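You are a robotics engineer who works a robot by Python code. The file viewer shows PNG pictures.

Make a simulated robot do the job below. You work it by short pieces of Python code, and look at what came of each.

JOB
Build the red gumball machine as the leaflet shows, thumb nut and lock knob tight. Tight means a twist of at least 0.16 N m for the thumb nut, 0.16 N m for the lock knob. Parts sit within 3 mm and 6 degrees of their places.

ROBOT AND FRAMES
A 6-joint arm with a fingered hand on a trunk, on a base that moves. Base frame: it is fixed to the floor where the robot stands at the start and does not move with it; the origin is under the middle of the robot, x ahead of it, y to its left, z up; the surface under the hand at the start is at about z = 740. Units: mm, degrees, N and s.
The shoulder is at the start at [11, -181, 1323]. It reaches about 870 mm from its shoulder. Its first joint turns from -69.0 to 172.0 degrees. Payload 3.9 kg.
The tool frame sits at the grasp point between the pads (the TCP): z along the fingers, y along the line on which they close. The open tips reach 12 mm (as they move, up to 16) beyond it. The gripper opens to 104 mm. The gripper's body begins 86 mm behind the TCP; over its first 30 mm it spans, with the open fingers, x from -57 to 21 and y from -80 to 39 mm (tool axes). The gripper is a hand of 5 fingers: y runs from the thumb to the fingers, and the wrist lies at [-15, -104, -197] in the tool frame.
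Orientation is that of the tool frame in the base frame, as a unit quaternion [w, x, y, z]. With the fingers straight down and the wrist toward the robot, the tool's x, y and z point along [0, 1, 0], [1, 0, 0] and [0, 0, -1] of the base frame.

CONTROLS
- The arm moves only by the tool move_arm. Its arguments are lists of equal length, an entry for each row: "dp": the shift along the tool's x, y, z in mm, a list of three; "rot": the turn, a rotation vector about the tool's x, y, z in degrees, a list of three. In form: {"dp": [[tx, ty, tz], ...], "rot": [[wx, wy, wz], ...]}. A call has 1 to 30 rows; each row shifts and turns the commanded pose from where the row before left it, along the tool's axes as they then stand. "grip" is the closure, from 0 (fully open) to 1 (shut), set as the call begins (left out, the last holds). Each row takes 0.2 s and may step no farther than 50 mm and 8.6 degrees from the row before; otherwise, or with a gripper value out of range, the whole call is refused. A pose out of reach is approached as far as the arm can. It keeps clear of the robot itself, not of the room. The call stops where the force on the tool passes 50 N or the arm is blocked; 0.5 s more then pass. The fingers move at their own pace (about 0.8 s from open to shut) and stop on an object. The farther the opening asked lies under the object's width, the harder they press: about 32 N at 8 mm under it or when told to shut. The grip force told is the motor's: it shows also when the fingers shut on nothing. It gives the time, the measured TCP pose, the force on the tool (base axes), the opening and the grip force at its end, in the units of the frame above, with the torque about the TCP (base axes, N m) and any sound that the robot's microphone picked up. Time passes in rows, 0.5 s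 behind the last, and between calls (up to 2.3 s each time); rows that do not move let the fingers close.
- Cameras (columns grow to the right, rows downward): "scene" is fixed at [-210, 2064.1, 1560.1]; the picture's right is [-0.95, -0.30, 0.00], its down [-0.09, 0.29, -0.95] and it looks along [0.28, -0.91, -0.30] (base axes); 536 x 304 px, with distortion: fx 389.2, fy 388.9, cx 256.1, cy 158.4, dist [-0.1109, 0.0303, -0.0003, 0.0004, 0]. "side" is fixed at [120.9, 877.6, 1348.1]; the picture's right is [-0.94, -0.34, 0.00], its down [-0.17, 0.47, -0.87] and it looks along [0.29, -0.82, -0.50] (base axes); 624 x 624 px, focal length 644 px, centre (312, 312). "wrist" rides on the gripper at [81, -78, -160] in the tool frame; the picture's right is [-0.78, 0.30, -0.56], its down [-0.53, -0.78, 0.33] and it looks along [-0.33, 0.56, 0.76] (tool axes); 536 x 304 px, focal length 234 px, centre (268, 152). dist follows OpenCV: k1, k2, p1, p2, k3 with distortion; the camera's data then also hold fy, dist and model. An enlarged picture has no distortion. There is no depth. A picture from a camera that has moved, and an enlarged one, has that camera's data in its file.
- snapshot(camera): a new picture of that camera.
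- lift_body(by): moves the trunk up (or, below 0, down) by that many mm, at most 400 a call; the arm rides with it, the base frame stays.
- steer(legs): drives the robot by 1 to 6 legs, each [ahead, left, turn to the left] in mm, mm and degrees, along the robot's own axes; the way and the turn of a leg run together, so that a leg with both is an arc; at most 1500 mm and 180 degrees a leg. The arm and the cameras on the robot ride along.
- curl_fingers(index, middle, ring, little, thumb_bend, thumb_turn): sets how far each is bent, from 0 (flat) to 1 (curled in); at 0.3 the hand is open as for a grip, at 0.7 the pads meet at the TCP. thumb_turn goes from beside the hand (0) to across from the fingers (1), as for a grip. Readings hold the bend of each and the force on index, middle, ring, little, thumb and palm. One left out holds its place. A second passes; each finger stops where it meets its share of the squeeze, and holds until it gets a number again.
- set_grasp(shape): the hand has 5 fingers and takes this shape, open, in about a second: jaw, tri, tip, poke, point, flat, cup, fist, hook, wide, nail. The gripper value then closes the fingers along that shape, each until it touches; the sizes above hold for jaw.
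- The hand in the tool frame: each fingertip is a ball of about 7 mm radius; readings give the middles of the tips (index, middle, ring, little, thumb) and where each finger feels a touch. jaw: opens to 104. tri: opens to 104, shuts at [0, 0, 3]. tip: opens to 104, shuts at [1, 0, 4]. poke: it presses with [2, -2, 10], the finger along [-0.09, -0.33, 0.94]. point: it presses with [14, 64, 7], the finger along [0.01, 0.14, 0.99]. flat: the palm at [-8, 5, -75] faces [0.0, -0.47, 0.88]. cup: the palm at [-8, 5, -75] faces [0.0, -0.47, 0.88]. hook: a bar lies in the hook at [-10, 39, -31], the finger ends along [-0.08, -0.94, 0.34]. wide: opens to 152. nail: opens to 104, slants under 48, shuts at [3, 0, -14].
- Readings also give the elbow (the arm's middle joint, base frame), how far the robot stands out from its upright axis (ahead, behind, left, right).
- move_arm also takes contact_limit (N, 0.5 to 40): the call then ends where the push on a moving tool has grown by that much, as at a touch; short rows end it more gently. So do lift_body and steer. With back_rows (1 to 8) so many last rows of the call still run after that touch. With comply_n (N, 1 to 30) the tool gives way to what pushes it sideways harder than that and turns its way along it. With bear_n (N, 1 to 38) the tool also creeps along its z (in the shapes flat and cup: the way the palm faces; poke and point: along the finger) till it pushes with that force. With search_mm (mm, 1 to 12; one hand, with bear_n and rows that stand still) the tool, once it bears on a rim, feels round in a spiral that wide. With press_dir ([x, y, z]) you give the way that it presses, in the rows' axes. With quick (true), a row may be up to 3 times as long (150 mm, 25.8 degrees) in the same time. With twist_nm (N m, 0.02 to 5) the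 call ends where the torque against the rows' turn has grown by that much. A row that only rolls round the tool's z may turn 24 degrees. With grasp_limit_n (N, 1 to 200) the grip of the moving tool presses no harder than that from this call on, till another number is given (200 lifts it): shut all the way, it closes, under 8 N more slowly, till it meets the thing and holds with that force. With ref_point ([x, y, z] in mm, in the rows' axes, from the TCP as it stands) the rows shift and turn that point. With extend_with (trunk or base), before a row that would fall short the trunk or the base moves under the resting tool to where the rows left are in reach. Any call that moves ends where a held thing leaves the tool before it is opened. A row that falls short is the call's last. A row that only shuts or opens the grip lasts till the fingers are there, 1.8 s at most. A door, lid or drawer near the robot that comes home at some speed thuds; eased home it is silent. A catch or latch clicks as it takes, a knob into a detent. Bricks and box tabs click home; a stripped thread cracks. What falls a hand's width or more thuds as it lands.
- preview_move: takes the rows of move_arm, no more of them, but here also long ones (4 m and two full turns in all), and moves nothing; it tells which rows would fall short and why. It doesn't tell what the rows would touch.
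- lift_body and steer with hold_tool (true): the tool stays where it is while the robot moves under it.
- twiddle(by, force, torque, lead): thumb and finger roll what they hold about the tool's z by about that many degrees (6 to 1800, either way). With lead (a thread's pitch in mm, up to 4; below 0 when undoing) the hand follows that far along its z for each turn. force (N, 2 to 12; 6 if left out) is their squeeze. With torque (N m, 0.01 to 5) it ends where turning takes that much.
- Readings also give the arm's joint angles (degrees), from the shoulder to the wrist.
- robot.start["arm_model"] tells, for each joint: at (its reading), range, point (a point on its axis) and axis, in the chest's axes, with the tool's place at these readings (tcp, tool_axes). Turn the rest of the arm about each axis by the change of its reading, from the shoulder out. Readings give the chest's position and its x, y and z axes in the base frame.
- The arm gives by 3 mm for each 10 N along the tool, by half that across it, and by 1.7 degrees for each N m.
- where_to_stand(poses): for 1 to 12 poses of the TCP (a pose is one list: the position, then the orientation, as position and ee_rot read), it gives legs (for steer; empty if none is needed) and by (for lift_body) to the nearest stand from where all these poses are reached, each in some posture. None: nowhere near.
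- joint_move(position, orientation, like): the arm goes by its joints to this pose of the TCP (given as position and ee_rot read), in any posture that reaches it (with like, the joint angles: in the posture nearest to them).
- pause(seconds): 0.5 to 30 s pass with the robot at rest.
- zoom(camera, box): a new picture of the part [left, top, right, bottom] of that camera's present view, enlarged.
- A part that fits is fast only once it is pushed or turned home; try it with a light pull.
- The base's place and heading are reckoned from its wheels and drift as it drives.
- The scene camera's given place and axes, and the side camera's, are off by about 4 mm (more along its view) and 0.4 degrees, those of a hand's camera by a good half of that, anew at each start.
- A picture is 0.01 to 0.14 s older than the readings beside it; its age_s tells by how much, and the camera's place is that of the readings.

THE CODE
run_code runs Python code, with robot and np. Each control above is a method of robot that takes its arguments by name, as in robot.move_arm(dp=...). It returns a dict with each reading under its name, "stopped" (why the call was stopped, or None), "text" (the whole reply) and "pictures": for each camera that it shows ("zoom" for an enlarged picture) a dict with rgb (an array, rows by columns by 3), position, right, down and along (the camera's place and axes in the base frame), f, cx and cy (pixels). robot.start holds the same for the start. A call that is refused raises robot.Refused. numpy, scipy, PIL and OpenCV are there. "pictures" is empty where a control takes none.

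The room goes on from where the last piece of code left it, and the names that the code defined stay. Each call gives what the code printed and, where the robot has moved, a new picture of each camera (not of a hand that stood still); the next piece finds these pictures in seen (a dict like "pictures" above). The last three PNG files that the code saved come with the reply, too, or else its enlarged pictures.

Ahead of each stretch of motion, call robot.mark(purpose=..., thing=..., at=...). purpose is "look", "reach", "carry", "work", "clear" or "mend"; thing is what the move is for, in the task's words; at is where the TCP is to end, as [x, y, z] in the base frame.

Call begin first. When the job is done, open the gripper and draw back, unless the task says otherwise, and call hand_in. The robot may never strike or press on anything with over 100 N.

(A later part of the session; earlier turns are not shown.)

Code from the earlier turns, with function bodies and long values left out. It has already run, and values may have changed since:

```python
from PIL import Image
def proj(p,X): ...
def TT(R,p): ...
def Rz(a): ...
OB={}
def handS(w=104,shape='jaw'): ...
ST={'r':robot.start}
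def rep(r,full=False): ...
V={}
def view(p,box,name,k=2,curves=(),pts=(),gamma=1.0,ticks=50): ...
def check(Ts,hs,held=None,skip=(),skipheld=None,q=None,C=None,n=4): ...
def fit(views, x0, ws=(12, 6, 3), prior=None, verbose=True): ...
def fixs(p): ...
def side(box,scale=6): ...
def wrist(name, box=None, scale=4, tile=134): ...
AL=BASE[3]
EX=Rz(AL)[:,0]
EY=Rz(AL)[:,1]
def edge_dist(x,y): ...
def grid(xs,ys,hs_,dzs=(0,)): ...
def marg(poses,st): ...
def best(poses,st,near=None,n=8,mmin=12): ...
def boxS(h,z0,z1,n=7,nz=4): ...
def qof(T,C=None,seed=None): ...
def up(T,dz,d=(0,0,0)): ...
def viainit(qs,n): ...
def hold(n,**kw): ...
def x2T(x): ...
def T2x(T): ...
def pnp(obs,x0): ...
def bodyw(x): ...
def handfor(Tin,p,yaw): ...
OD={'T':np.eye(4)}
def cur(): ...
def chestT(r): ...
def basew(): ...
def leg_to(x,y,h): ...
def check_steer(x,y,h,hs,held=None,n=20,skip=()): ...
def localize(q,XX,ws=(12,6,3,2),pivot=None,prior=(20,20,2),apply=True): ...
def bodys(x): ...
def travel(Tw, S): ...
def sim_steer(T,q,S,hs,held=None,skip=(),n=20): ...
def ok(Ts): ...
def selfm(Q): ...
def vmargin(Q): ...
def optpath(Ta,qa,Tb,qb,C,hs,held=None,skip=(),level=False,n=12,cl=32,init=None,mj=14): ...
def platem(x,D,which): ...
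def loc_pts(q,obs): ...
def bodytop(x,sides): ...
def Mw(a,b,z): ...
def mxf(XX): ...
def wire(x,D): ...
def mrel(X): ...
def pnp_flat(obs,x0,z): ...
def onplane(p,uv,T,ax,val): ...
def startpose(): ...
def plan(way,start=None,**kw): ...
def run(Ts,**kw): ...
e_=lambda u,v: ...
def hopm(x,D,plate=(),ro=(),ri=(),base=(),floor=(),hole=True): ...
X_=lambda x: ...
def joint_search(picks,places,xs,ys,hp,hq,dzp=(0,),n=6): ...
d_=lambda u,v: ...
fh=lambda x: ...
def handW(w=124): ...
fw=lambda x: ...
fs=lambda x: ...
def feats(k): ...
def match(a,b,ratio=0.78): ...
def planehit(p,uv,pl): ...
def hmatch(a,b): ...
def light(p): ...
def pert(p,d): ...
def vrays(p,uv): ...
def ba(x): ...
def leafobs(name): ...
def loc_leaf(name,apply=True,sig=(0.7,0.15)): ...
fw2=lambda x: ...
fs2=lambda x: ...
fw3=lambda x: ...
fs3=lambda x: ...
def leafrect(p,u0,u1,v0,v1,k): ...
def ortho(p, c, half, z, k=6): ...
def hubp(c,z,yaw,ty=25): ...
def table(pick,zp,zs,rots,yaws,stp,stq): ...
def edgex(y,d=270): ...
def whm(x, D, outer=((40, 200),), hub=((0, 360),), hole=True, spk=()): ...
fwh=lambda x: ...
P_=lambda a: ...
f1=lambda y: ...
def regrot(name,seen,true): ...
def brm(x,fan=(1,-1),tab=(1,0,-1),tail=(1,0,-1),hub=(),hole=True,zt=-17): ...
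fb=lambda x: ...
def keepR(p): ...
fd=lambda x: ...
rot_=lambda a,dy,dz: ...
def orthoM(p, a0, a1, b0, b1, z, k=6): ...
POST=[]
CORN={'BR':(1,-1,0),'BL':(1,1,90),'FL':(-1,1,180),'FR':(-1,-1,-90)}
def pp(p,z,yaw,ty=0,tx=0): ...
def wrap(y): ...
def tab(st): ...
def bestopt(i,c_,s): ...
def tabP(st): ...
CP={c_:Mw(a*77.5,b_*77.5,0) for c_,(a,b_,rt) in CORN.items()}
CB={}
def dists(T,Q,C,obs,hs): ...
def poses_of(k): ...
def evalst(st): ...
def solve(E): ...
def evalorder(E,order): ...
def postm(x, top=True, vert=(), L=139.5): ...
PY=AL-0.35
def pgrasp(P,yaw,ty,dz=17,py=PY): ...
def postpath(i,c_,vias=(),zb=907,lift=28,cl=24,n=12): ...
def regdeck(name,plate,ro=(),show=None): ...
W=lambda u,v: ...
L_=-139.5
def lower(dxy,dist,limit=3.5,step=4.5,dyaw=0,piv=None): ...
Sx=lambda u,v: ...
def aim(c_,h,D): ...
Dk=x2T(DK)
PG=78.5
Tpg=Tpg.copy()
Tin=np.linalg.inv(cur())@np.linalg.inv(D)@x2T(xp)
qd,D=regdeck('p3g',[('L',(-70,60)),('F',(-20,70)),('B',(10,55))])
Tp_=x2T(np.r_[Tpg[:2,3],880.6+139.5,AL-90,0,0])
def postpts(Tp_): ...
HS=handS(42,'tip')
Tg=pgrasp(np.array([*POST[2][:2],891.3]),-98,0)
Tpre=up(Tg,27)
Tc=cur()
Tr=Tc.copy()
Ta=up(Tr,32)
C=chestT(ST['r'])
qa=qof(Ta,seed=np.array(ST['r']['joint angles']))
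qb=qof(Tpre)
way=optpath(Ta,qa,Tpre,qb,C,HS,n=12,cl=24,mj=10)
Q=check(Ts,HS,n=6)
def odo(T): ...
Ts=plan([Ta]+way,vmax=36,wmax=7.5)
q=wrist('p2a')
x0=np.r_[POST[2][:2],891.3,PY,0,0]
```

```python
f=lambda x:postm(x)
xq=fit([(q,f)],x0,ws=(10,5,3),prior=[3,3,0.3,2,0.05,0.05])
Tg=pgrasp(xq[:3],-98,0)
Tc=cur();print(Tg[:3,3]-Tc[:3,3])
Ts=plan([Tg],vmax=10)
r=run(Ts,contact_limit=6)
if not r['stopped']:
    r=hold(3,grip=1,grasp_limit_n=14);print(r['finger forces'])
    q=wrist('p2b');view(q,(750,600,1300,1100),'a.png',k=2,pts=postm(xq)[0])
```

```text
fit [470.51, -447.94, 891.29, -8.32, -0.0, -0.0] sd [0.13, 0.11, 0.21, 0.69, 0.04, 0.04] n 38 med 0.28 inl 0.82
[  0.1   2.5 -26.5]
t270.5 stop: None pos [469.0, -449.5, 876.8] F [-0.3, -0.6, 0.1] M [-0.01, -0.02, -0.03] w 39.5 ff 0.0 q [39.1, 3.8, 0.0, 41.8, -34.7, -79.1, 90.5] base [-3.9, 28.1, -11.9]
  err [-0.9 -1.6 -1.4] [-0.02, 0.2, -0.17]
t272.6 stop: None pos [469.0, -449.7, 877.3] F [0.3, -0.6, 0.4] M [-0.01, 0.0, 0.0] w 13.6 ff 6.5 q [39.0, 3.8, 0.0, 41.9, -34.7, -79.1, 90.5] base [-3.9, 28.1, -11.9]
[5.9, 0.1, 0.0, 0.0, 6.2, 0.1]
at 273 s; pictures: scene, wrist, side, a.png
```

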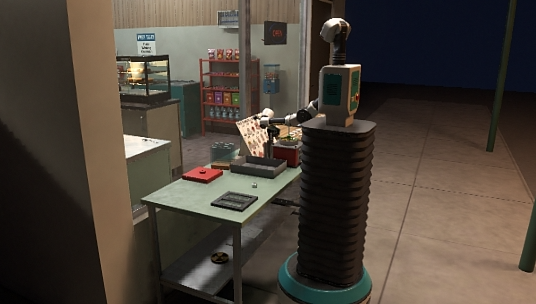

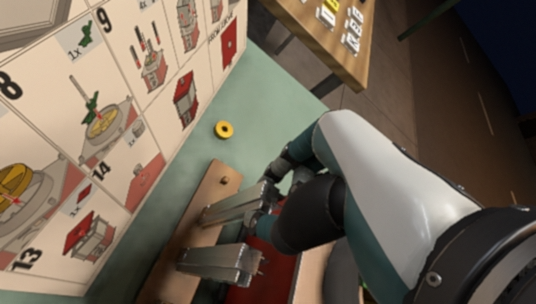

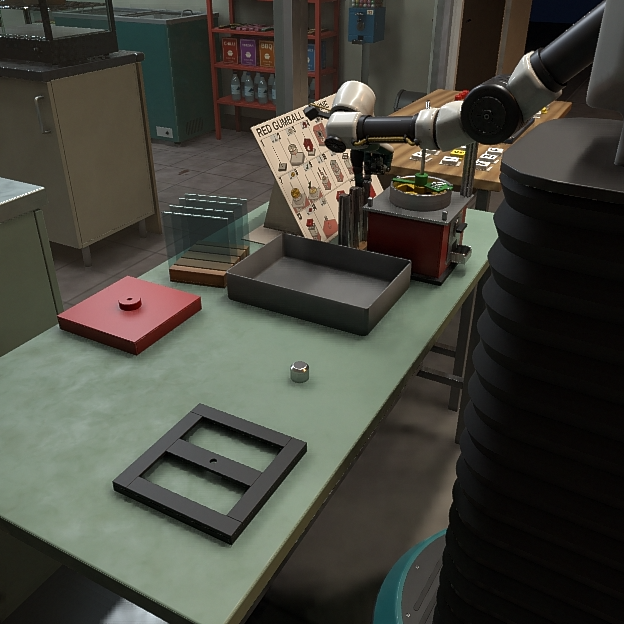

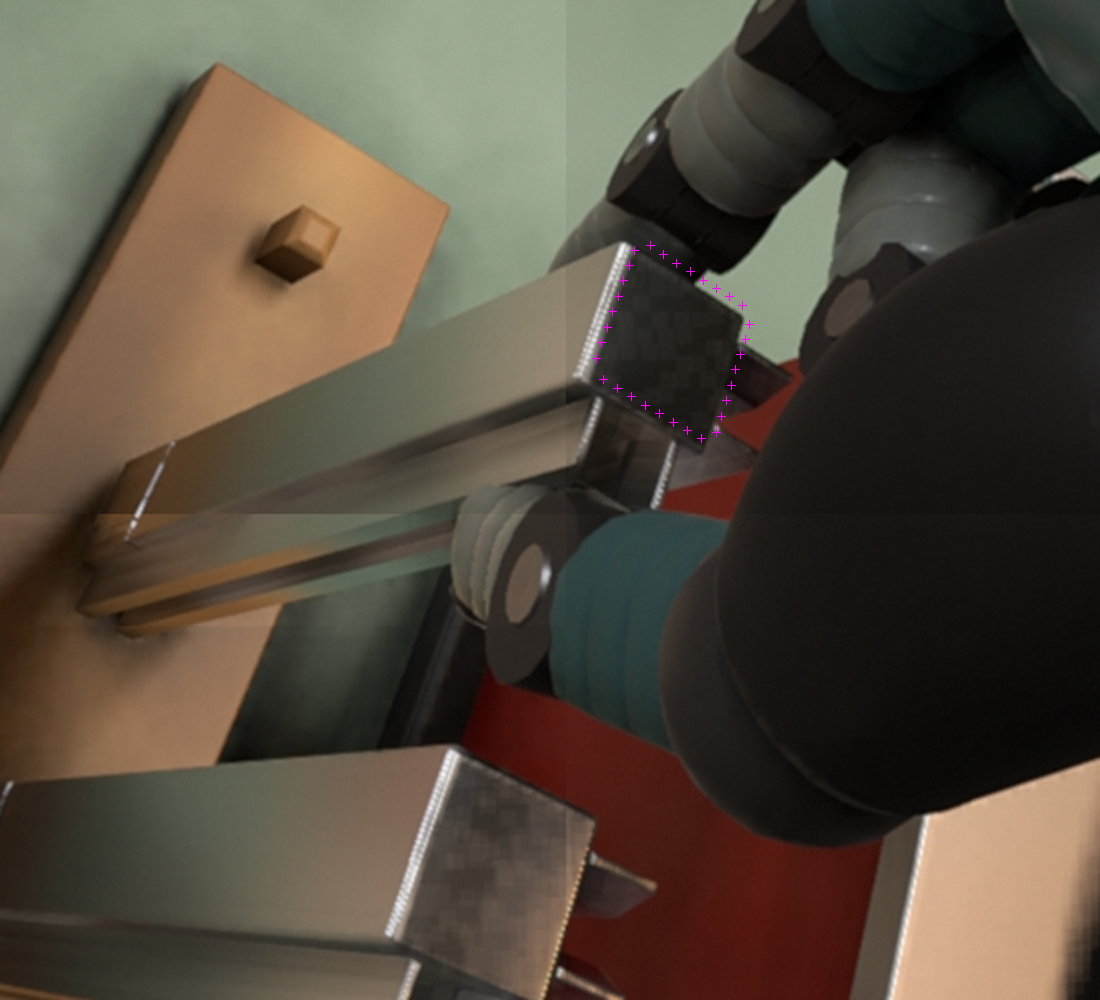

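```python
r=robot.snapshot(camera='wrist');print(r['text'][:1500]);print(ST['r']['text'][:1800])
```

```text
taken
time_s: 272.6
position: [469.0, -449.7, 877.3]
ee_rot: [0.0, 0.997, -0.074, -0.001]
force: [0.3, -0.6, 0.4]
mean force: [0.08, 0.01, 0.15]
moment: [-0.01, 0.0, 0.0]
width: 13.6
finger_force: 6.5
shape: tip
bend: [0.65, 0.99, 1.0, 1.0, 0.62, 1.0]
finger forces: [5.9, 0.1, 0.0, 0.0, 6.2, 0.1]
fingertips: [[0.4, 10.2, 4.4], [-7.9, -2.8, -56.0], [-25.5, -6.0, -64.3], [-36.3, -7.0, -68.8], [0.3, -19.1, 2.6]]
touch: [[0.7, 7.5, 4.1], -, -, -, [0.6, -16.5, 2.8]]
joint angles: [39.0, 3.8, 0.0, 41.9, -34.7, -79.1, 90.5]
elbow: [191.7, -219.8, 1113.0]
joints allow a turn about the tool's z of: [20.0, -140.0]
trunk travel left (down, up): [-454.0, 3.0]
robot x, y, heading: [-3.9, 28.1, -11.9]
stands out: [588.0, 319.0, 285.0, 416.0]
chest position: [-30.7, 34.1, 1351.7]
chest axes: [[0.9786, -0.2056, -0.0009], [0.2056, 0.9786, 0.0011], [0.0006, -0.0013, 1.0]]
stops so far: 1, the hardest at 56 N
at 273 s; pictures: none, as the robot has not moved
```

```python
r=rep(robot.pause(seconds=0.5));print(r['finger forces'],r['fingertips'],r['touch'])
xq2=fit([(q,f)],xq,ws=(12,5,3),prior=[3,3,0.3,2,0.3,0.3])
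print((np.linalg.inv(cur())@x2T(xq2)).round(2))
```

```text
t273.1 stop: None pos [469.0, -449.7, 877.3] F [0.3, -0.8, 0.7] M [-0.02, -0.02, 0.0] w 13.6 ff 5.9 q [39.0, 3.8, 0.0, 41.9, -34.7, -79.1, 90.5] base [-3.9, 28.1, -11.9]
[5.9, 0.0, 0.1, 0.0, 6.1, 0.1] [[0.8, 12.0, 4.2], [-7.7, -1.9, -59.6], [-24.8, -4.9, -65.0], [-38.0, -5.7, -71.2], [0.3, -19.1, 2.6]] [[1.1, 6.2, 3.9], None, None, None, [-0.2, -15.8, 2.3]]
fit [469.34, -448.52, 888.22, -8.01, 0.01, 0.02] sd [0.51, 0.37, 0.83, 0.56, 0.2, 0.21] n 38 med 0.23 inl 0.92
[[  1.   -0.   -0.   -0.1]
 [ -0.   -1.    0.    0.4]
 [ -0.   -0.   -1.  -11.4]
 [  0.    0.    0.    1. ]]
at 273 s; pictures: scene, wrist, side
```

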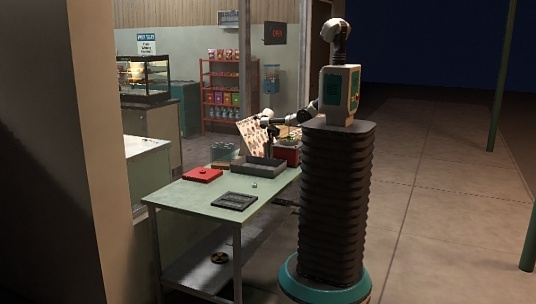

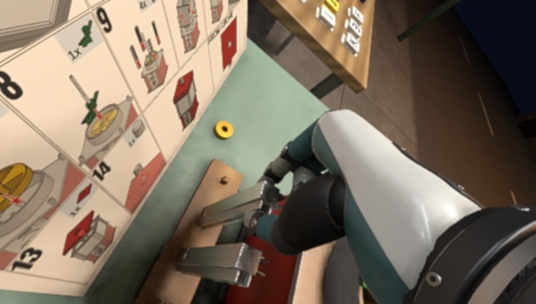

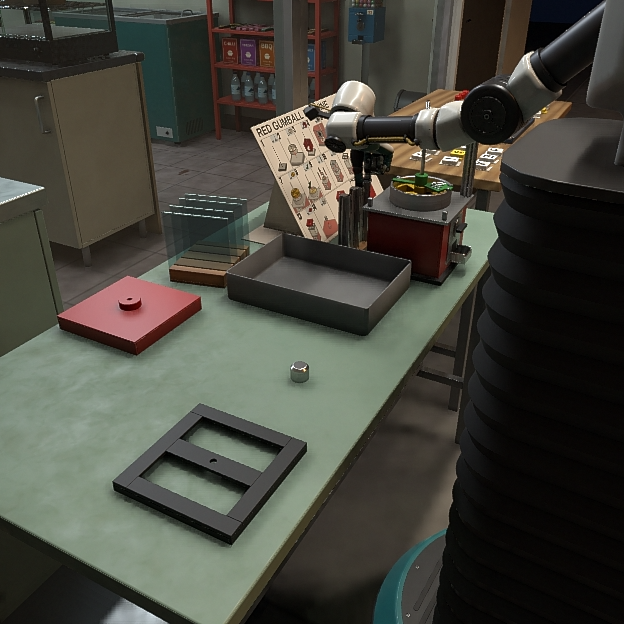

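```python
xq2=fit([(q,f)],xq,ws=(12,5,3),prior=[3,3,0.05,2,0.05,0.05])
Tin=np.linalg.inv(cur())@x2T(xq2);print(Tin.round(2))
HS=handS(20,'tip')
Ta,Ts=postpath(2,'FL',[(140,-20,905,20),(70,90,912,95)],zb=907)
Tb=Ts[-1];check([Tb,up(Tb,-13),up(Tb,-26.5)],handS(42,'tip'),q=qof(Tb),n=6)
```

```text
fit [471.22, -446.98, 891.29, -7.74, -0.0, -0.0] sd [0.1, 0.08, 0.04, 0.95, 0.03, 0.04] n 38 med 0.55 inl 0.87
[[  1.   -0.   -0.    1.5]
 [ -0.   -1.    0.   -1.4]
 [ -0.   -0.   -1.  -14.5]
 [  0.    0.    0.    1. ]]
rows 25 ikerr 0.0 margin 18 maxstep 9 min|q6| 84 qend [  5.  54. 122.  94. -94. -57.] [(3.5, 'p:peg3', 25), (10.2, 'p:dring', 24), (19.3, 'p:post1', 7), (19.9, 'p:dring2', 9), (21.0, 'p:deck', 25)]
[[141.0, -32.0, 780.0], [140.0, -34.0, 809.0], [136.0, -35.0, 848.0], [130.0, -28.0, 882.0], [122.0, -10.0, 909.0], [108.0, 14.0, 927.0], [91.0, 38.0, 938.0], [71.0, 59.0, 944.0], [48.0, 76.0, 946.0], [22.0, 87.0, 946.0], [-6.0, 92.0, 940.0], [-38.0, 90.0, 928.0], [-70.0, 81.0, 911.0]] [27. 28. 30. 28. 25. 22. 19. 18. 19. 21. 20. 20. 22.]
rows 2 ikerr 0.0 margin 20 maxstep 2 min|q6| 94 qend [  3.  50. 120.  89. -95. -60.] [(44.5, 'h:rod', 2), (84.0, 'h:dring', 2), (84.2, 'h:brushp', 2), (88.2, 'h:dring2', 2), (94.4, 'h:brushh', 2), (100.6, 'h:peg3', 2)]
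at 273 s; pictures: none, as the robot has not moved
```

```python
robot.mark(purpose='carry',thing='corner post',at=odo(up(Tb,-26.5)))
T0_=startpose();Tc=cur()
Tall=[T0_,up(Tc,5),up(Tc,14)]+Ts
if ok(Tall): r=run(Tall,grip=1,grasp_limit_n=14);print(r['finger forces'])
q=wrist('p2c')
c=proj(fixs(robot.snapshot(camera='side')['pictures']['side']),CP['FL']+[0,0,895]);print(c)
V['p2cs']=side([int(c[0])-17,int(c[1])-22,int(c[0])+17,int(c[1])+12])
def brt(q,fn,k=4): im=Image.fromarray(q['rgb']);im.resize((im.size[0]*k,im.size[1]*k),Image.BICUBIC).point(lambda v:min(255,int((v/255)**0.6*300))).save(fn)
brt(V['p2cs'],'b.png')
view(q,(0,0,2144,1216),'a.png',k=0.6,pts=postpts(cur()@Tin))
```

```text
t279.2 stop: None pos [272.1, -306.3, 1032.0] F [-0.2, 0.0, -0.8] M [0.03, -0.01, -0.03] w 12.0 ff 13.8 q [5.2, 52.2, 0.0, 122.4, 92.6, -95.4, -57.2] base [-3.9, 28.1, -11.9]
  err [ 0.8  0.8 -0. ] [-0.01, -0.21, 0.19]
[12.7, 0.1, 0.1, 0.1, 33.8, 0.1]
[445.1 213.4]
at 279 s; pictures: scene, wrist, side, b.png, a.png
```

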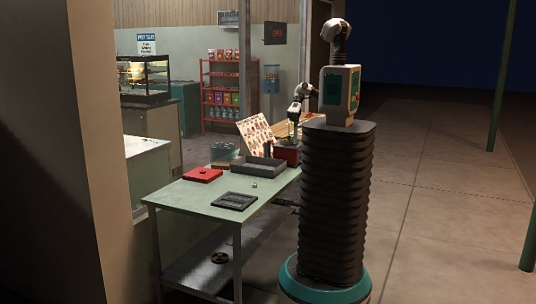

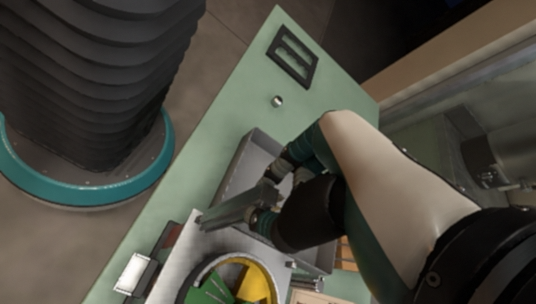

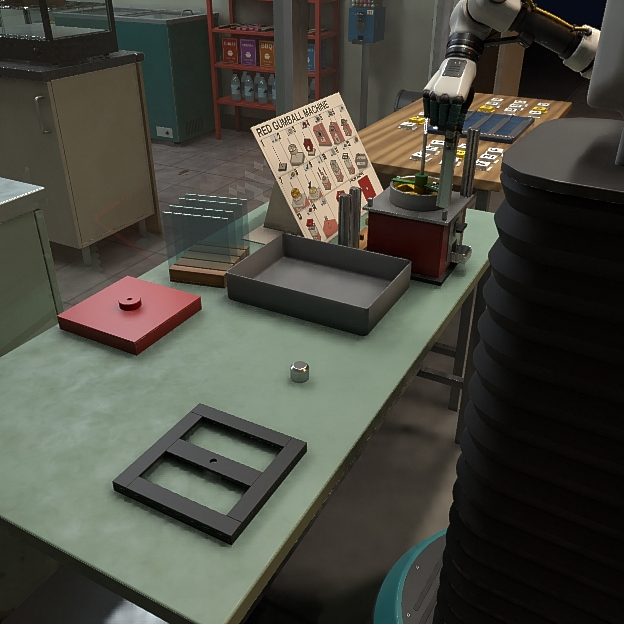

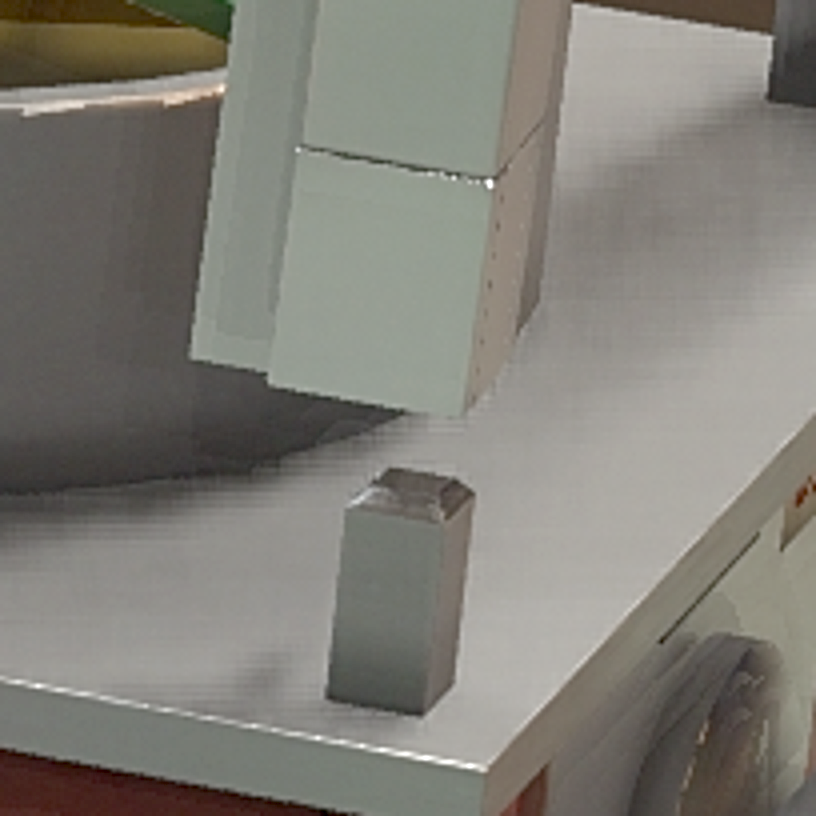

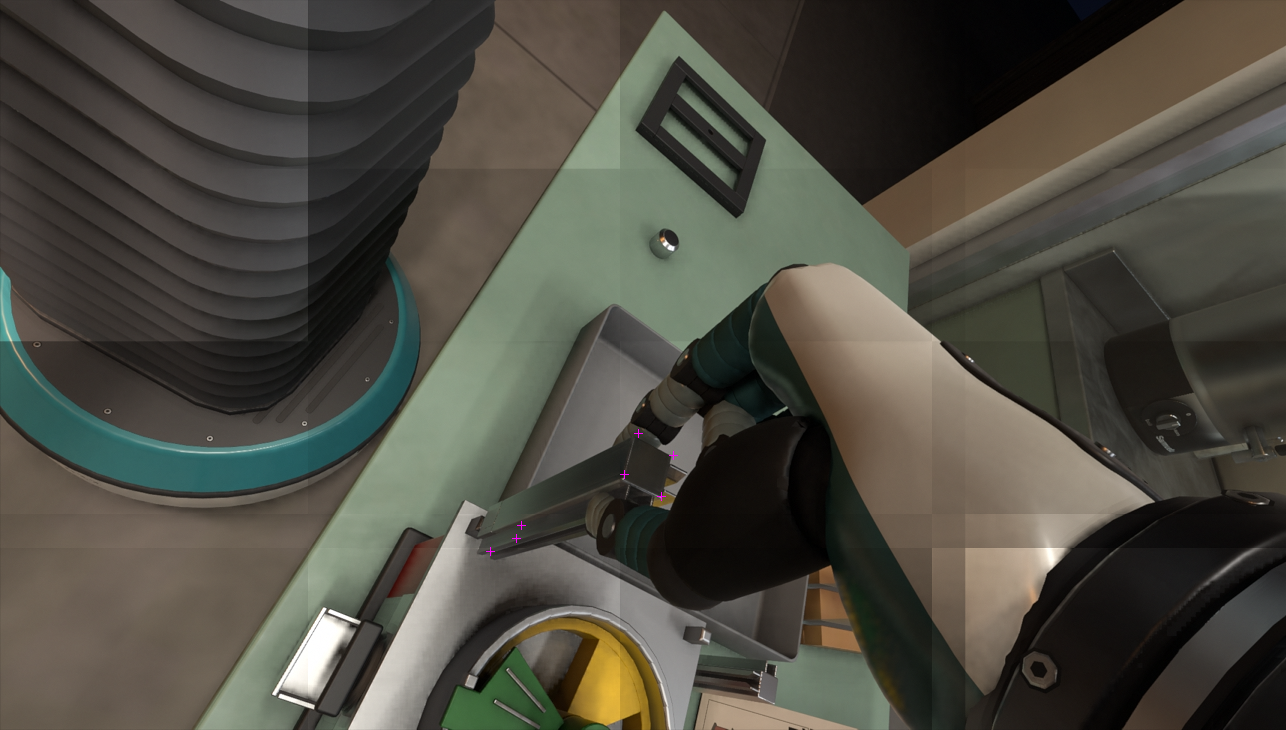

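```python
qd,D=regdeck('p2c',[('F',(-70,-5)),('L',(-20,60)),('R',(-20,60)),('B',(40,80))],show=None) if False else (None,None)
def dpts(): return np.array([(Dk@np.r_[i*90,j*90,0,1])[:3] for i in(-1,1) for j in (-1,1)]+[(Dk@np.r_[i*PG+k*4,j*PG+l*4,0,1])[:3] for i in(-1,1) for j in (-1,1) for k in (-1,1) for l in (-1,1)])
im=view(q,(750,680,1200,980),'a.png',k=3,pts=dpts())
view(q,(550,780,1350,1216),'b.png',k=1.6,pts=dpts())
```

```text
at 279 s; pictures: a.png, b.png
```

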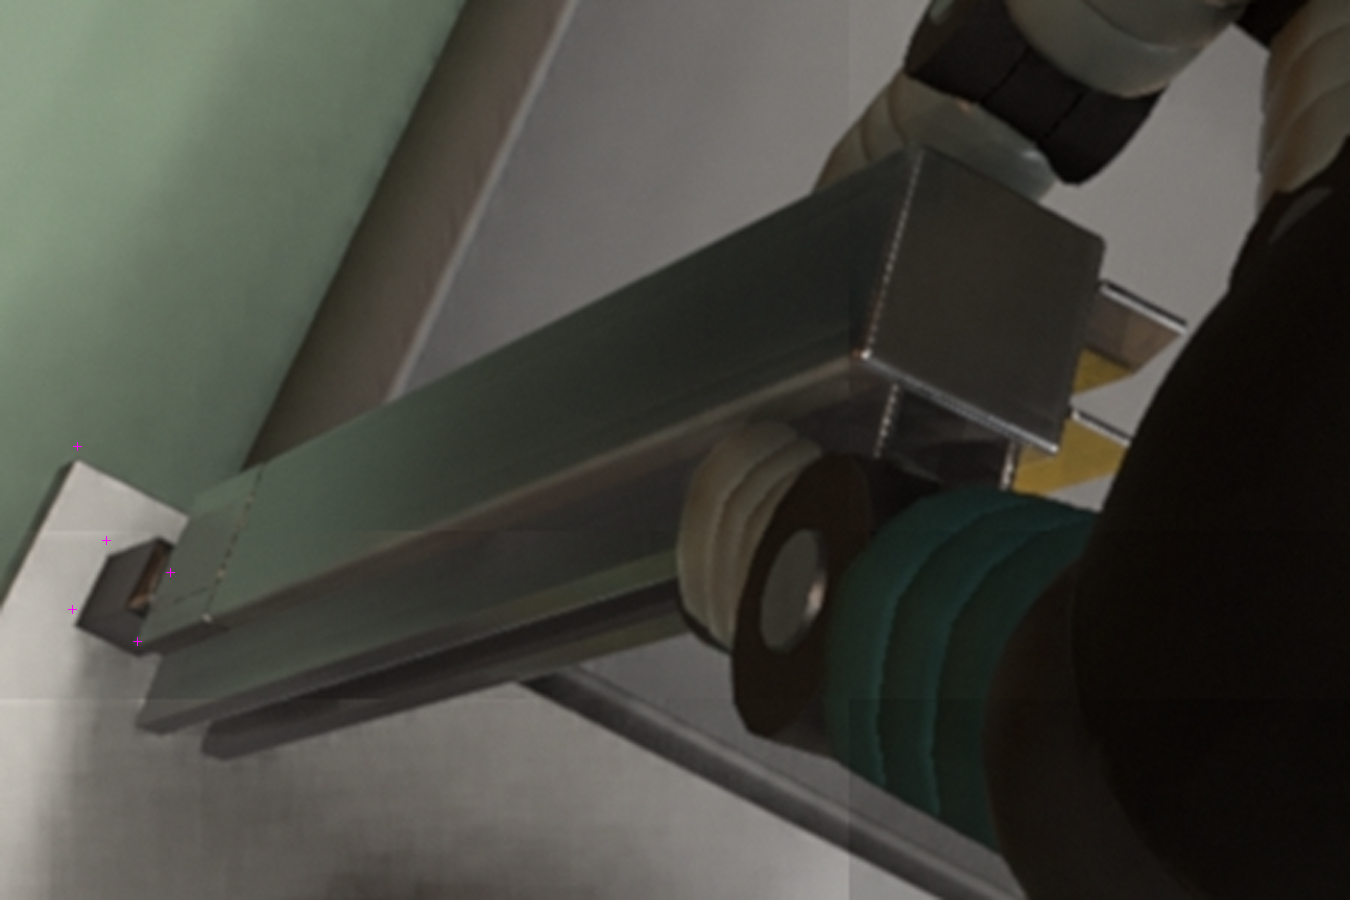

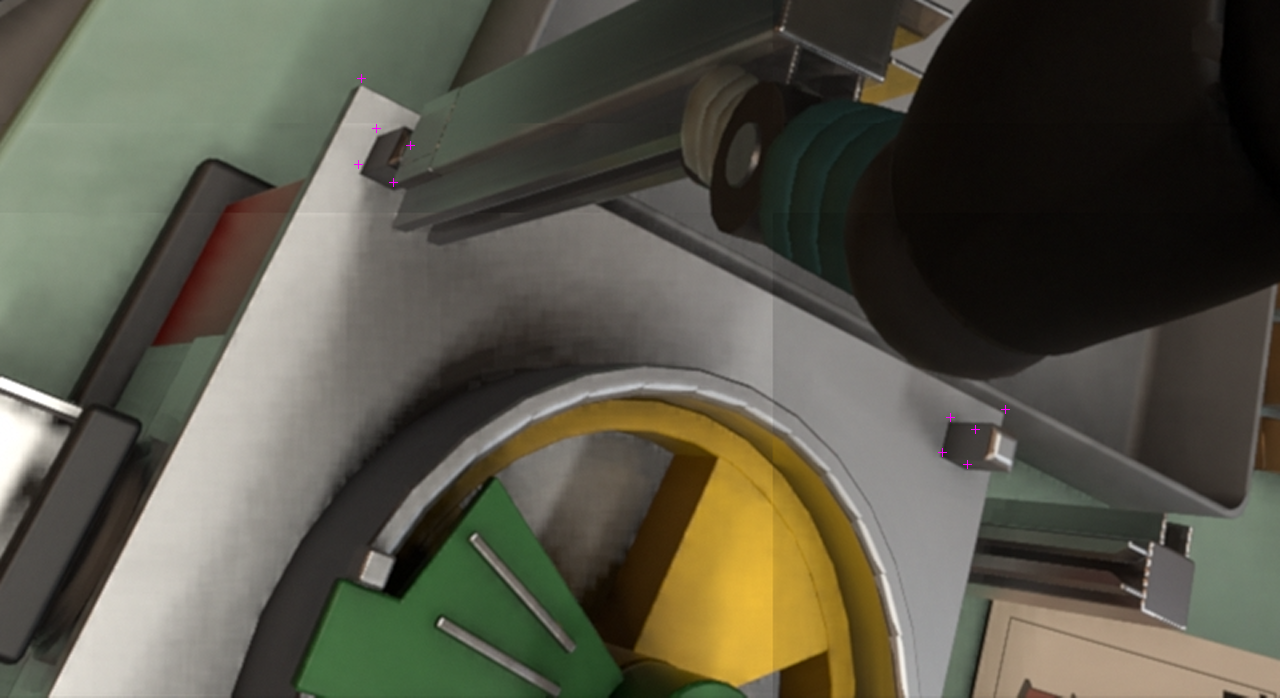

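```python
qd,D=regdeck('p2c',[('B',(-85,10)),('R',(-60,20)),('F',(-65,-10))],show='a.png')
def pegT(c_):
    a,b_,rt=CORN[c_];return TT(Rz(AL),(Dk@np.r_[-a*PG,-b_*PG,0,1])[:3])
def camoff(cam,Tp,obs):
    d=np.array([np.array(uv)-proj(cam,(Tp@np.r_[X,1])[:3]) for X,uv in obs]);print('off',d.round(1).tolist())
    c=dict(cam);c['cx']+=d[:,0].mean();c['cy']+=d[:,1].mean();return c
Tpg=pegT('FL');W=lambda u,v:(750+u/3,680+v/3);Sx=lambda u,v:(u/4,v/4)
qd2=camoff(qd,Tpg,[((-4,4,0),W(110,557)),((-4,-4,0),W(77,624)),((-11.5,11.5,0),W(77,460))])
sd2=camoff(V['p2cs'],Tpg,[((4,4,0),Sx(327,697)),((-4,4,0),Sx(422,716)),((-4,-4,0),Sx(454,681)),((-11.5,11.5,0),Sx(487,770))])
ow=[(qd2,X_,W(*uv_)) for X_,uv_ in [((7.5,-7.5,0),(918,145)),((-7.5,-7.5,0),(1105,240)),((-7.5,7.5,0),(1057,452)),((7.5,7.5,0),(862,357)),((7.5,-7.5,L_),(198,492)),((7.5,7.5,L_),(138,645)),((5.2,14.7,L_),(136,722)),((-5.2,14.7,L_),(222,758))]]
os_=[(sd2,X_,Sx(*uv_)) for X_,uv_ in [((-7.5,-7.5,L_),(268,384)),((7.5,-7.5,L_),(462,416)),((-14.7,-5.2,L_),(191,357)),((7.5,7.5,L_),(517,343))]]
xp=T2x(D@cur()@Tin)
for o_ in (ow,ow+os_):
    xp=pnp(o_,xp);print((np.linalg.inv(Tpg)@x2T(xp)@np.r_[0,0,L_,1]).round(2))
    T=x2T(xp);print([ (proj(p,T[:3,:3]@np.array(X)+T[:3,3])-np.array(uv)).round(1).tolist() for p,X,uv in o_])
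print('top',(np.linalg.inv(Tpg)@x2T(xp)@np.r_[0,0,0,1]).round(2))
```

```text
fit [336.82, -397.03, 879.5, 172.09, 0.0, 0.0] sd [0.09, 0.08, 0.21, 0.07, 0.03, 0.04] n 72 med 0.01 inl 0.99
off [[1.3, 1.9], [1.7, 1.2], [-0.2, 0.7]]
off [[-0.5, -4.5], [-0.9, -4.2], [-0.6, -4.7], [-0.2, -2.7]]
pnp [267.75, -307.46, 1048.41, 175.97, -0.68, -1.6] 1.9
[ 2.6 -1.2 28.4  1. ]
[[0.6, -0.5], [-0.1, -0.1], [-0.2, 0.1], [-0.2, 0.4], [-0.6, 1.9], [0.3, -1.4], [-1.5, -0.4], [1.8, -0.1]]
pnp [268.69, -306.79, 1046.87, 175.81, -0.84, -1.41] 2.4
[ 3.  -0.8 26.8  1. ]
[[1.0, 0.0], [-0.6, 0.3], [-0.6, -0.4], [0.3, 0.0], [-0.6, 2.2], [0.3, -1.4], [-1.5, -0.5], [1.5, -0.3], [1.8, -0.8], [-0.2, -0.7], [0.8, -0.3], [-2.4, 1.6]]
top [ -0.6   0.7 166.3   1. ]
at 279 s; pictures: a.png
```

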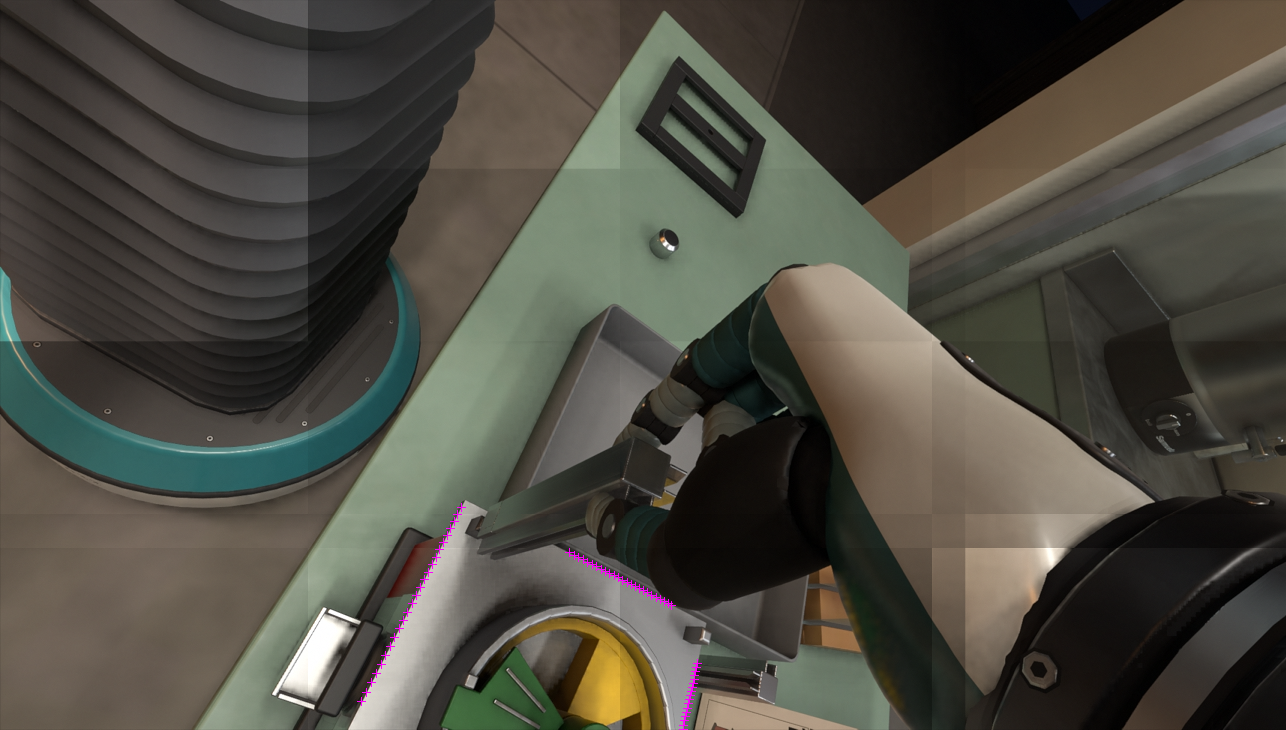

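```python
def big(o_):
    out=[]
    for p,X,uv in o_:
        X=np.array(X,float);k=8 if X[2]<-1 else 7.7
        X[:2]=np.where(np.abs(np.abs(X[:2])-7.5)<0.2,np.sign(X[:2])*k,X[:2]);out.append((p,X,uv))
    return out
def footfit(o_,Tpg,xp):
    o_=big(o_);xp=pnp(o_,xp);T=x2T(xp);print('foot',(np.linalg.inv(Tpg)@T@np.r_[0,0,L_,1])[:3].round(2),'top',(np.linalg.inv(Tpg)@T@np.r_[0,0,0,1])[:3].round(2))
    print([ (proj(p,T[:3,:3]@np.array(X)+T[:3,3])-np.array(uv)).round(1).tolist() for p,X,uv in o_]);return xp
xp=footfit(ow,Tpg,xp);xp=footfit(ow+os_,Tpg,xp)
Tin=np.linalg.inv(cur())@np.linalg.inv(D)@x2T(xp)
def aim(c_,h,D): return np.linalg.inv(D)@handfor(Tin,pegT(c_)[:3,3]+[0,0,h+139.5],AL+CORN[c_][2])
Ts=[startpose()]+[aim('FL',h,D) for h in (26.5,25,22.5,20)]
print([ (T[:3,3]-cur()[:3,3]).round(1) for T in Ts])
r=run(Ts,contact_limit=4)
def peglook(name,c_,plate,wb,k=3):
    q=wrist(name);c=proj(fixs(robot.snapshot(camera='side')['pictures']['side']),pegT(c_)[:3,3]+[0,0,14])
    V[name+'s']=side([int(c[0])-17,int(c[1])-22,int(c[0])+17,int(c[1])+12]);brt(V[name+'s'],'b.png')
    qd,D=regdeck(name,plate);view(qd,wb,'a.png',k=k);print('pred foot',(np.linalg.inv(pegT(c_))@D@cur()@Tin@np.r_[0,0,L_,1])[:3].round(2));return qd,D
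qd,D=peglook('p2d','FL',[('B',(-85,10)),('R',(-60,20)),('F',(-65,-10))],(750,680,1200,980))
```

```text
pnp [270.07, -305.81, 1044.62, 175.61, -1.08, -1.24] 2.1
foot [ 3.9 -0.3 24.6] top [  0.6   1.9 164. ]
[[0.8, -0.6], [-0.2, 0.3], [-0.4, 0.3], [-0.1, -0.0], [-0.6, 0.8], [-0.9, -0.1], [-0.6, -0.5], [2.1, -0.2]]
pnp [268.72, -306.76, 1046.86, 175.77, -0.87, -1.47] 2.0
foot [ 3.2 -0.8 26.8] top [ -0.6   0.7 166.3]
[[0.5, -1.4], [0.6, -0.2], [0.1, 0.9], [-0.8, 0.4], [-0.9, 0.4], [-1.4, -0.1], [-1.0, -0.3], [2.0, 0.0], [-0.6, -0.7], [0.4, 0.0], [0.2, -0.5], [-1.0, 1.2]]
[array([-0.5, -0.5,  0. ]), array([ 0.3, -0.8, -0.3]), array([ 0.3, -0.8, -1.8]), array([ 0.3, -0.8, -4.3]), array([ 0.3, -0.8, -6.8])]
t280.9 stop: None pos [271.5, -305.4, 1024.6] F [0.4, 0.1, -0.6] M [0.0, 0.01, 0.05] w 12.0 ff 14.2 q [4.2, 51.9, 0.0, 121.6, 91.8, -93.8, -54.7] base [-3.9, 28.1, -11.9]
  err [-0.7  2.4 -0.6] [-0.06, 0.06, 0.09]
fit [335.9, -395.99, 879.68, 172.23, -0.0, 0.0] sd [0.09, 0.08, 0.19, 0.08, 0.03, 0.04] n 66 med 0.03 inl 0.98
pred foot [ 0.1  1.4 19.2]
at 281 s; pictures: scene, wrist, side, b.png, a.png
```

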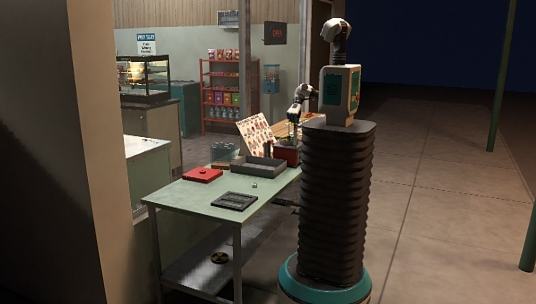

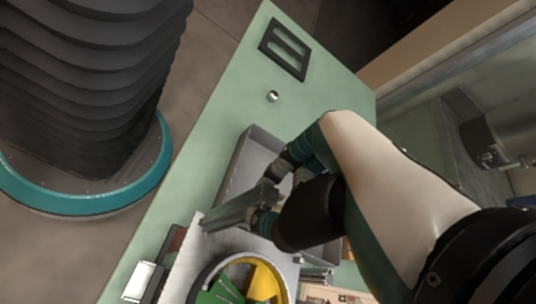

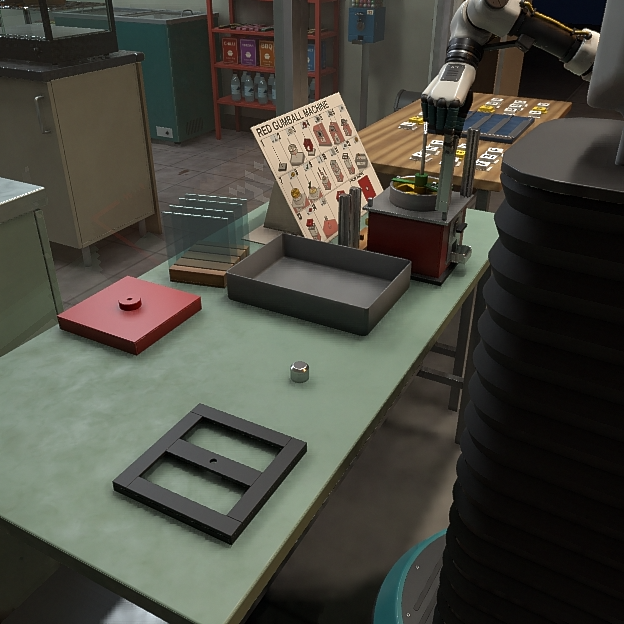

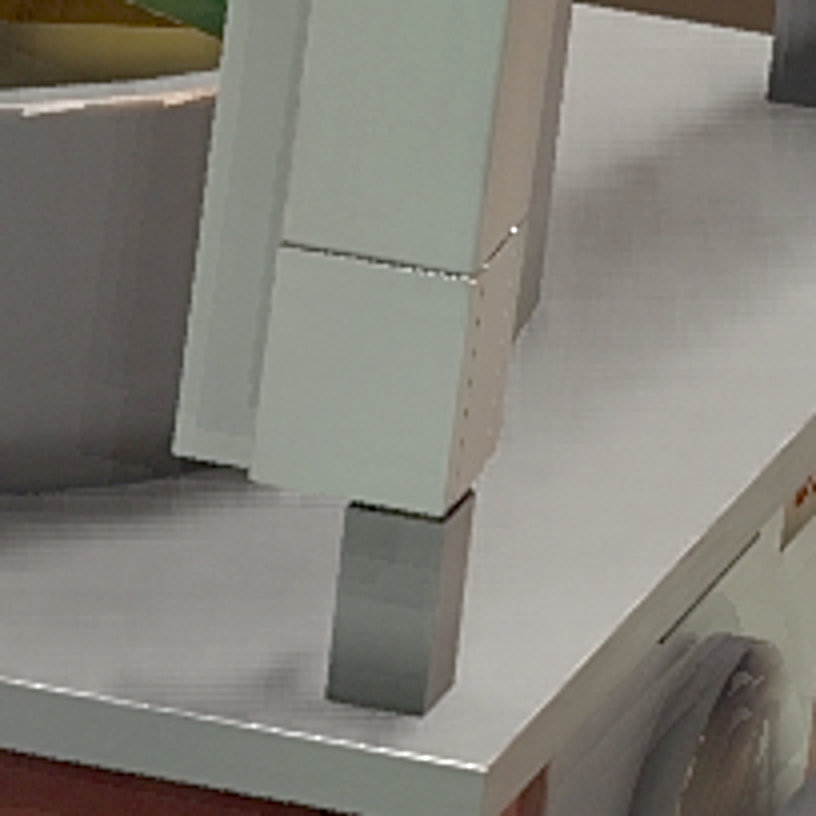

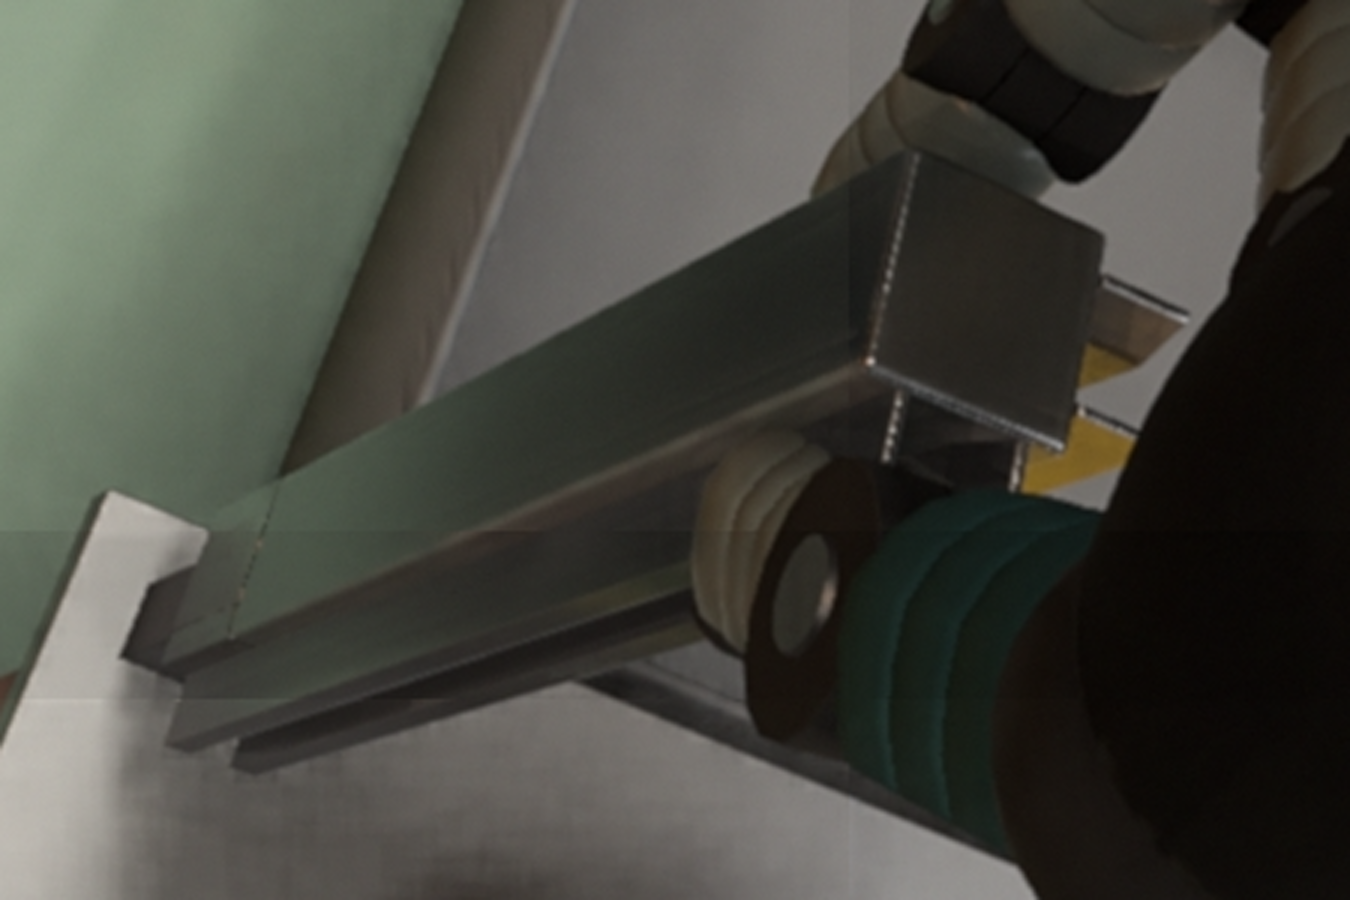

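```python
qd2=camoff(qd,Tpg,[((-4,4,0),W(150,590)),((-4,-4,0),W(121,657)),((-12,12,0),W(108,491))])
sd2=camoff(V['p2ds'],Tpg,[((4,4,0),Sx(327,697)),((-4,4,0),Sx(422,716)),((-4,-4,0),Sx(454,681)),((-12,12,0),Sx(487,770))])
ow=[(qd2,X_,W(*uv_)) for X_,uv_ in [((7.5,-7.5,0),(915,150)),((-7.5,-7.5,0),(1105,237)),((-7.5,7.5,0),(1063,452)),((7.5,7.5,0),(868,365)),((7.5,-7.5,L_),(215,515)),((7.5,7.5,L_),(161,667)),((5.2,14.7,L_),(165,742)),((-5.2,14.7,L_),(255,773))]]
os_=[(sd2,X_,Sx(*uv_)) for X_,uv_ in [((-7.5,-7.5,L_),(248,481)),((7.5,-7.5,L_),(445,514)),((-14.7,-5.2,L_),(172,456)),((7.5,7.5,L_),(499,446))]]
xp_old=xp;xp=footfit(ow,Tpg,xp);xp=footfit(ow+os_,Tpg,xp)
print(ST['r']['fingertips'],ST['r']['touch'],ST['r']['finger forces'],ST['r']['text'][:700])
Tin_old=Tin;Tin=np.linalg.inv(cur())@np.linalg.inv(D)@x2T(xp);print(Tin.round(3),Tin_old.round(3))
print(T2x(cur()@np.diag([1,-1,-1,1])))
```

```text
off [[1.4, 3.2], [1.5, 1.3], [0.3, 3.1]]
off [[-0.5, -4.5], [-0.9, -4.2], [-0.6, -4.7], [-1.3, -3.5]]
pnp [271.73, -304.67, 1036.11, 174.11, -0.71, -0.63] 1.0
foot [ 3.8  1.7 16. ] top [  2.1   3.2 155.5]
[[0.6, -0.1], [-0.5, 0.3], [0.2, -0.3], [-0.4, 0.2], [-0.1, -0.1], [-0.2, -0.1], [-0.7, -0.1], [1.0, 0.3]]
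pnp [269.95, -305.85, 1039.07, 174.2, -0.45, -0.99] 1.3
foot [ 3.   1.1 19. ] top [  0.5   1.8 158.5]
[[0.2, -1.1], [0.6, -0.4], [0.9, 0.6], [-1.3, 0.7], [-0.1, -0.6], [-0.3, -0.1], [-0.8, 0.3], [1.3, 0.7], [-0.2, -0.1], [-0.3, 0.5], [0.9, -0.4], [-0.2, 0.8]]
[[1.2, 9.0, 3.0], [-7.7, -1.9, -59.6], [-24.7, -4.2, -65.2], [-38.0, -5.7, -71.2], [0.1, -16.4, 3.3]] [[1.3, 4.4, 3.3], None, None, None, [0.4, -15.9, 0.4]] [12.5, 0.1, 0.0, 0.0, 33.2, 0.0] time_s: 280.9
position: [271.5, -305.4, 1024.6]
ee_rot: [-0.01, 0.106, 0.994, 0.007]
force: [0.4, 0.1, -0.6]
moment: [0.0, 0.01, 0.05]
width: 12.0
finger_force: 14.2
shape: tip
bend: [0.68, 1.0, 1.0, 1.0, 0.63, 1.0]
finger forces: [12.5, 0.1, 0.0, 0.0, 33.2, 0.0]
fingertips: [[1.2, 9.0, 3.0], [-7.7, -1.9, -59.6], [-24.7, -4.2, -65.2], [-38.0, -5.7, -71.2], [0.1, -16.4, 3.3]]
touch: [[1.3, 4.4, 3.3], -, -, -, [0.4, -15.9, 0.4]]
joint angles: [4.2, 51.9, 0.0, 121.6, 91.8, -93.8, -54.7]
elbow: [-39.5, -412.5, 1149.7]
joints allow a turn about the tool's z of: [30.0, -20.0]
trunk travel left (down, up): [-454.0, 3.0]
robot x, y, heading: [-3.9, 28.1, -11.9]
stands out: [404.0, 319.0, 285.0, 523.
[[  1.   -0.1   0.    1.8]
 [ -0.1  -1.    0.   -2.1]
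 [  0.   -0.   -1.  -13.6]
 [  0.    0.    0.    1. ]] [[  1.   -0.1   0.    2. ]
 [ -0.1  -1.    0.   -2.3]
 [  0.   -0.   -1.  -13.8]
 [  0.    0.    0.    1. ]]
[ 271.4 -304.  1024.6  168.2    0.9    1.1]
at 281 s; pictures: none, as the robot has not moved
```

```python
robot.mark(purpose='mend',thing='corner post',at=odo(cur()))
Tc=cur();T1=Tc.copy();T1[:3,3]+=-2.6*EX-1.1*EY
r=run([startpose(),up(Tc,3),up(T1,3.5),up(T1,3.5)])
qd,D=peglook('p2e','FL',[('B',(-85,10)),('R',(-60,20)),('F',(-65,-10))],(750,680,1200,980))
```

```text
t281.7 stop: None pos [268.4, -304.9, 1028.3] F [0.0, -0.8, -1.7] M [0.0, 0.0, -0.02] w 12.0 ff 13.3 q [3.7, 53.3, 0.0, 122.3, 92.9, -92.6, -54.3] base [-3.9, 28.1, -11.9]
  err [-0.4  0.6 -0.2] [0.02, 0.02, -0.05]
fit [335.43, -396.64, 879.61, 172.14, -0.0, 0.0] sd [0.09, 0.08, 0.2, 0.08, 0.03, 0.04] n 66 med 0.03 inl 0.98
pred foot [ 0.2  1.2 22.4]
at 282 s; pictures: scene, wrist, side, b.png, a.png
```

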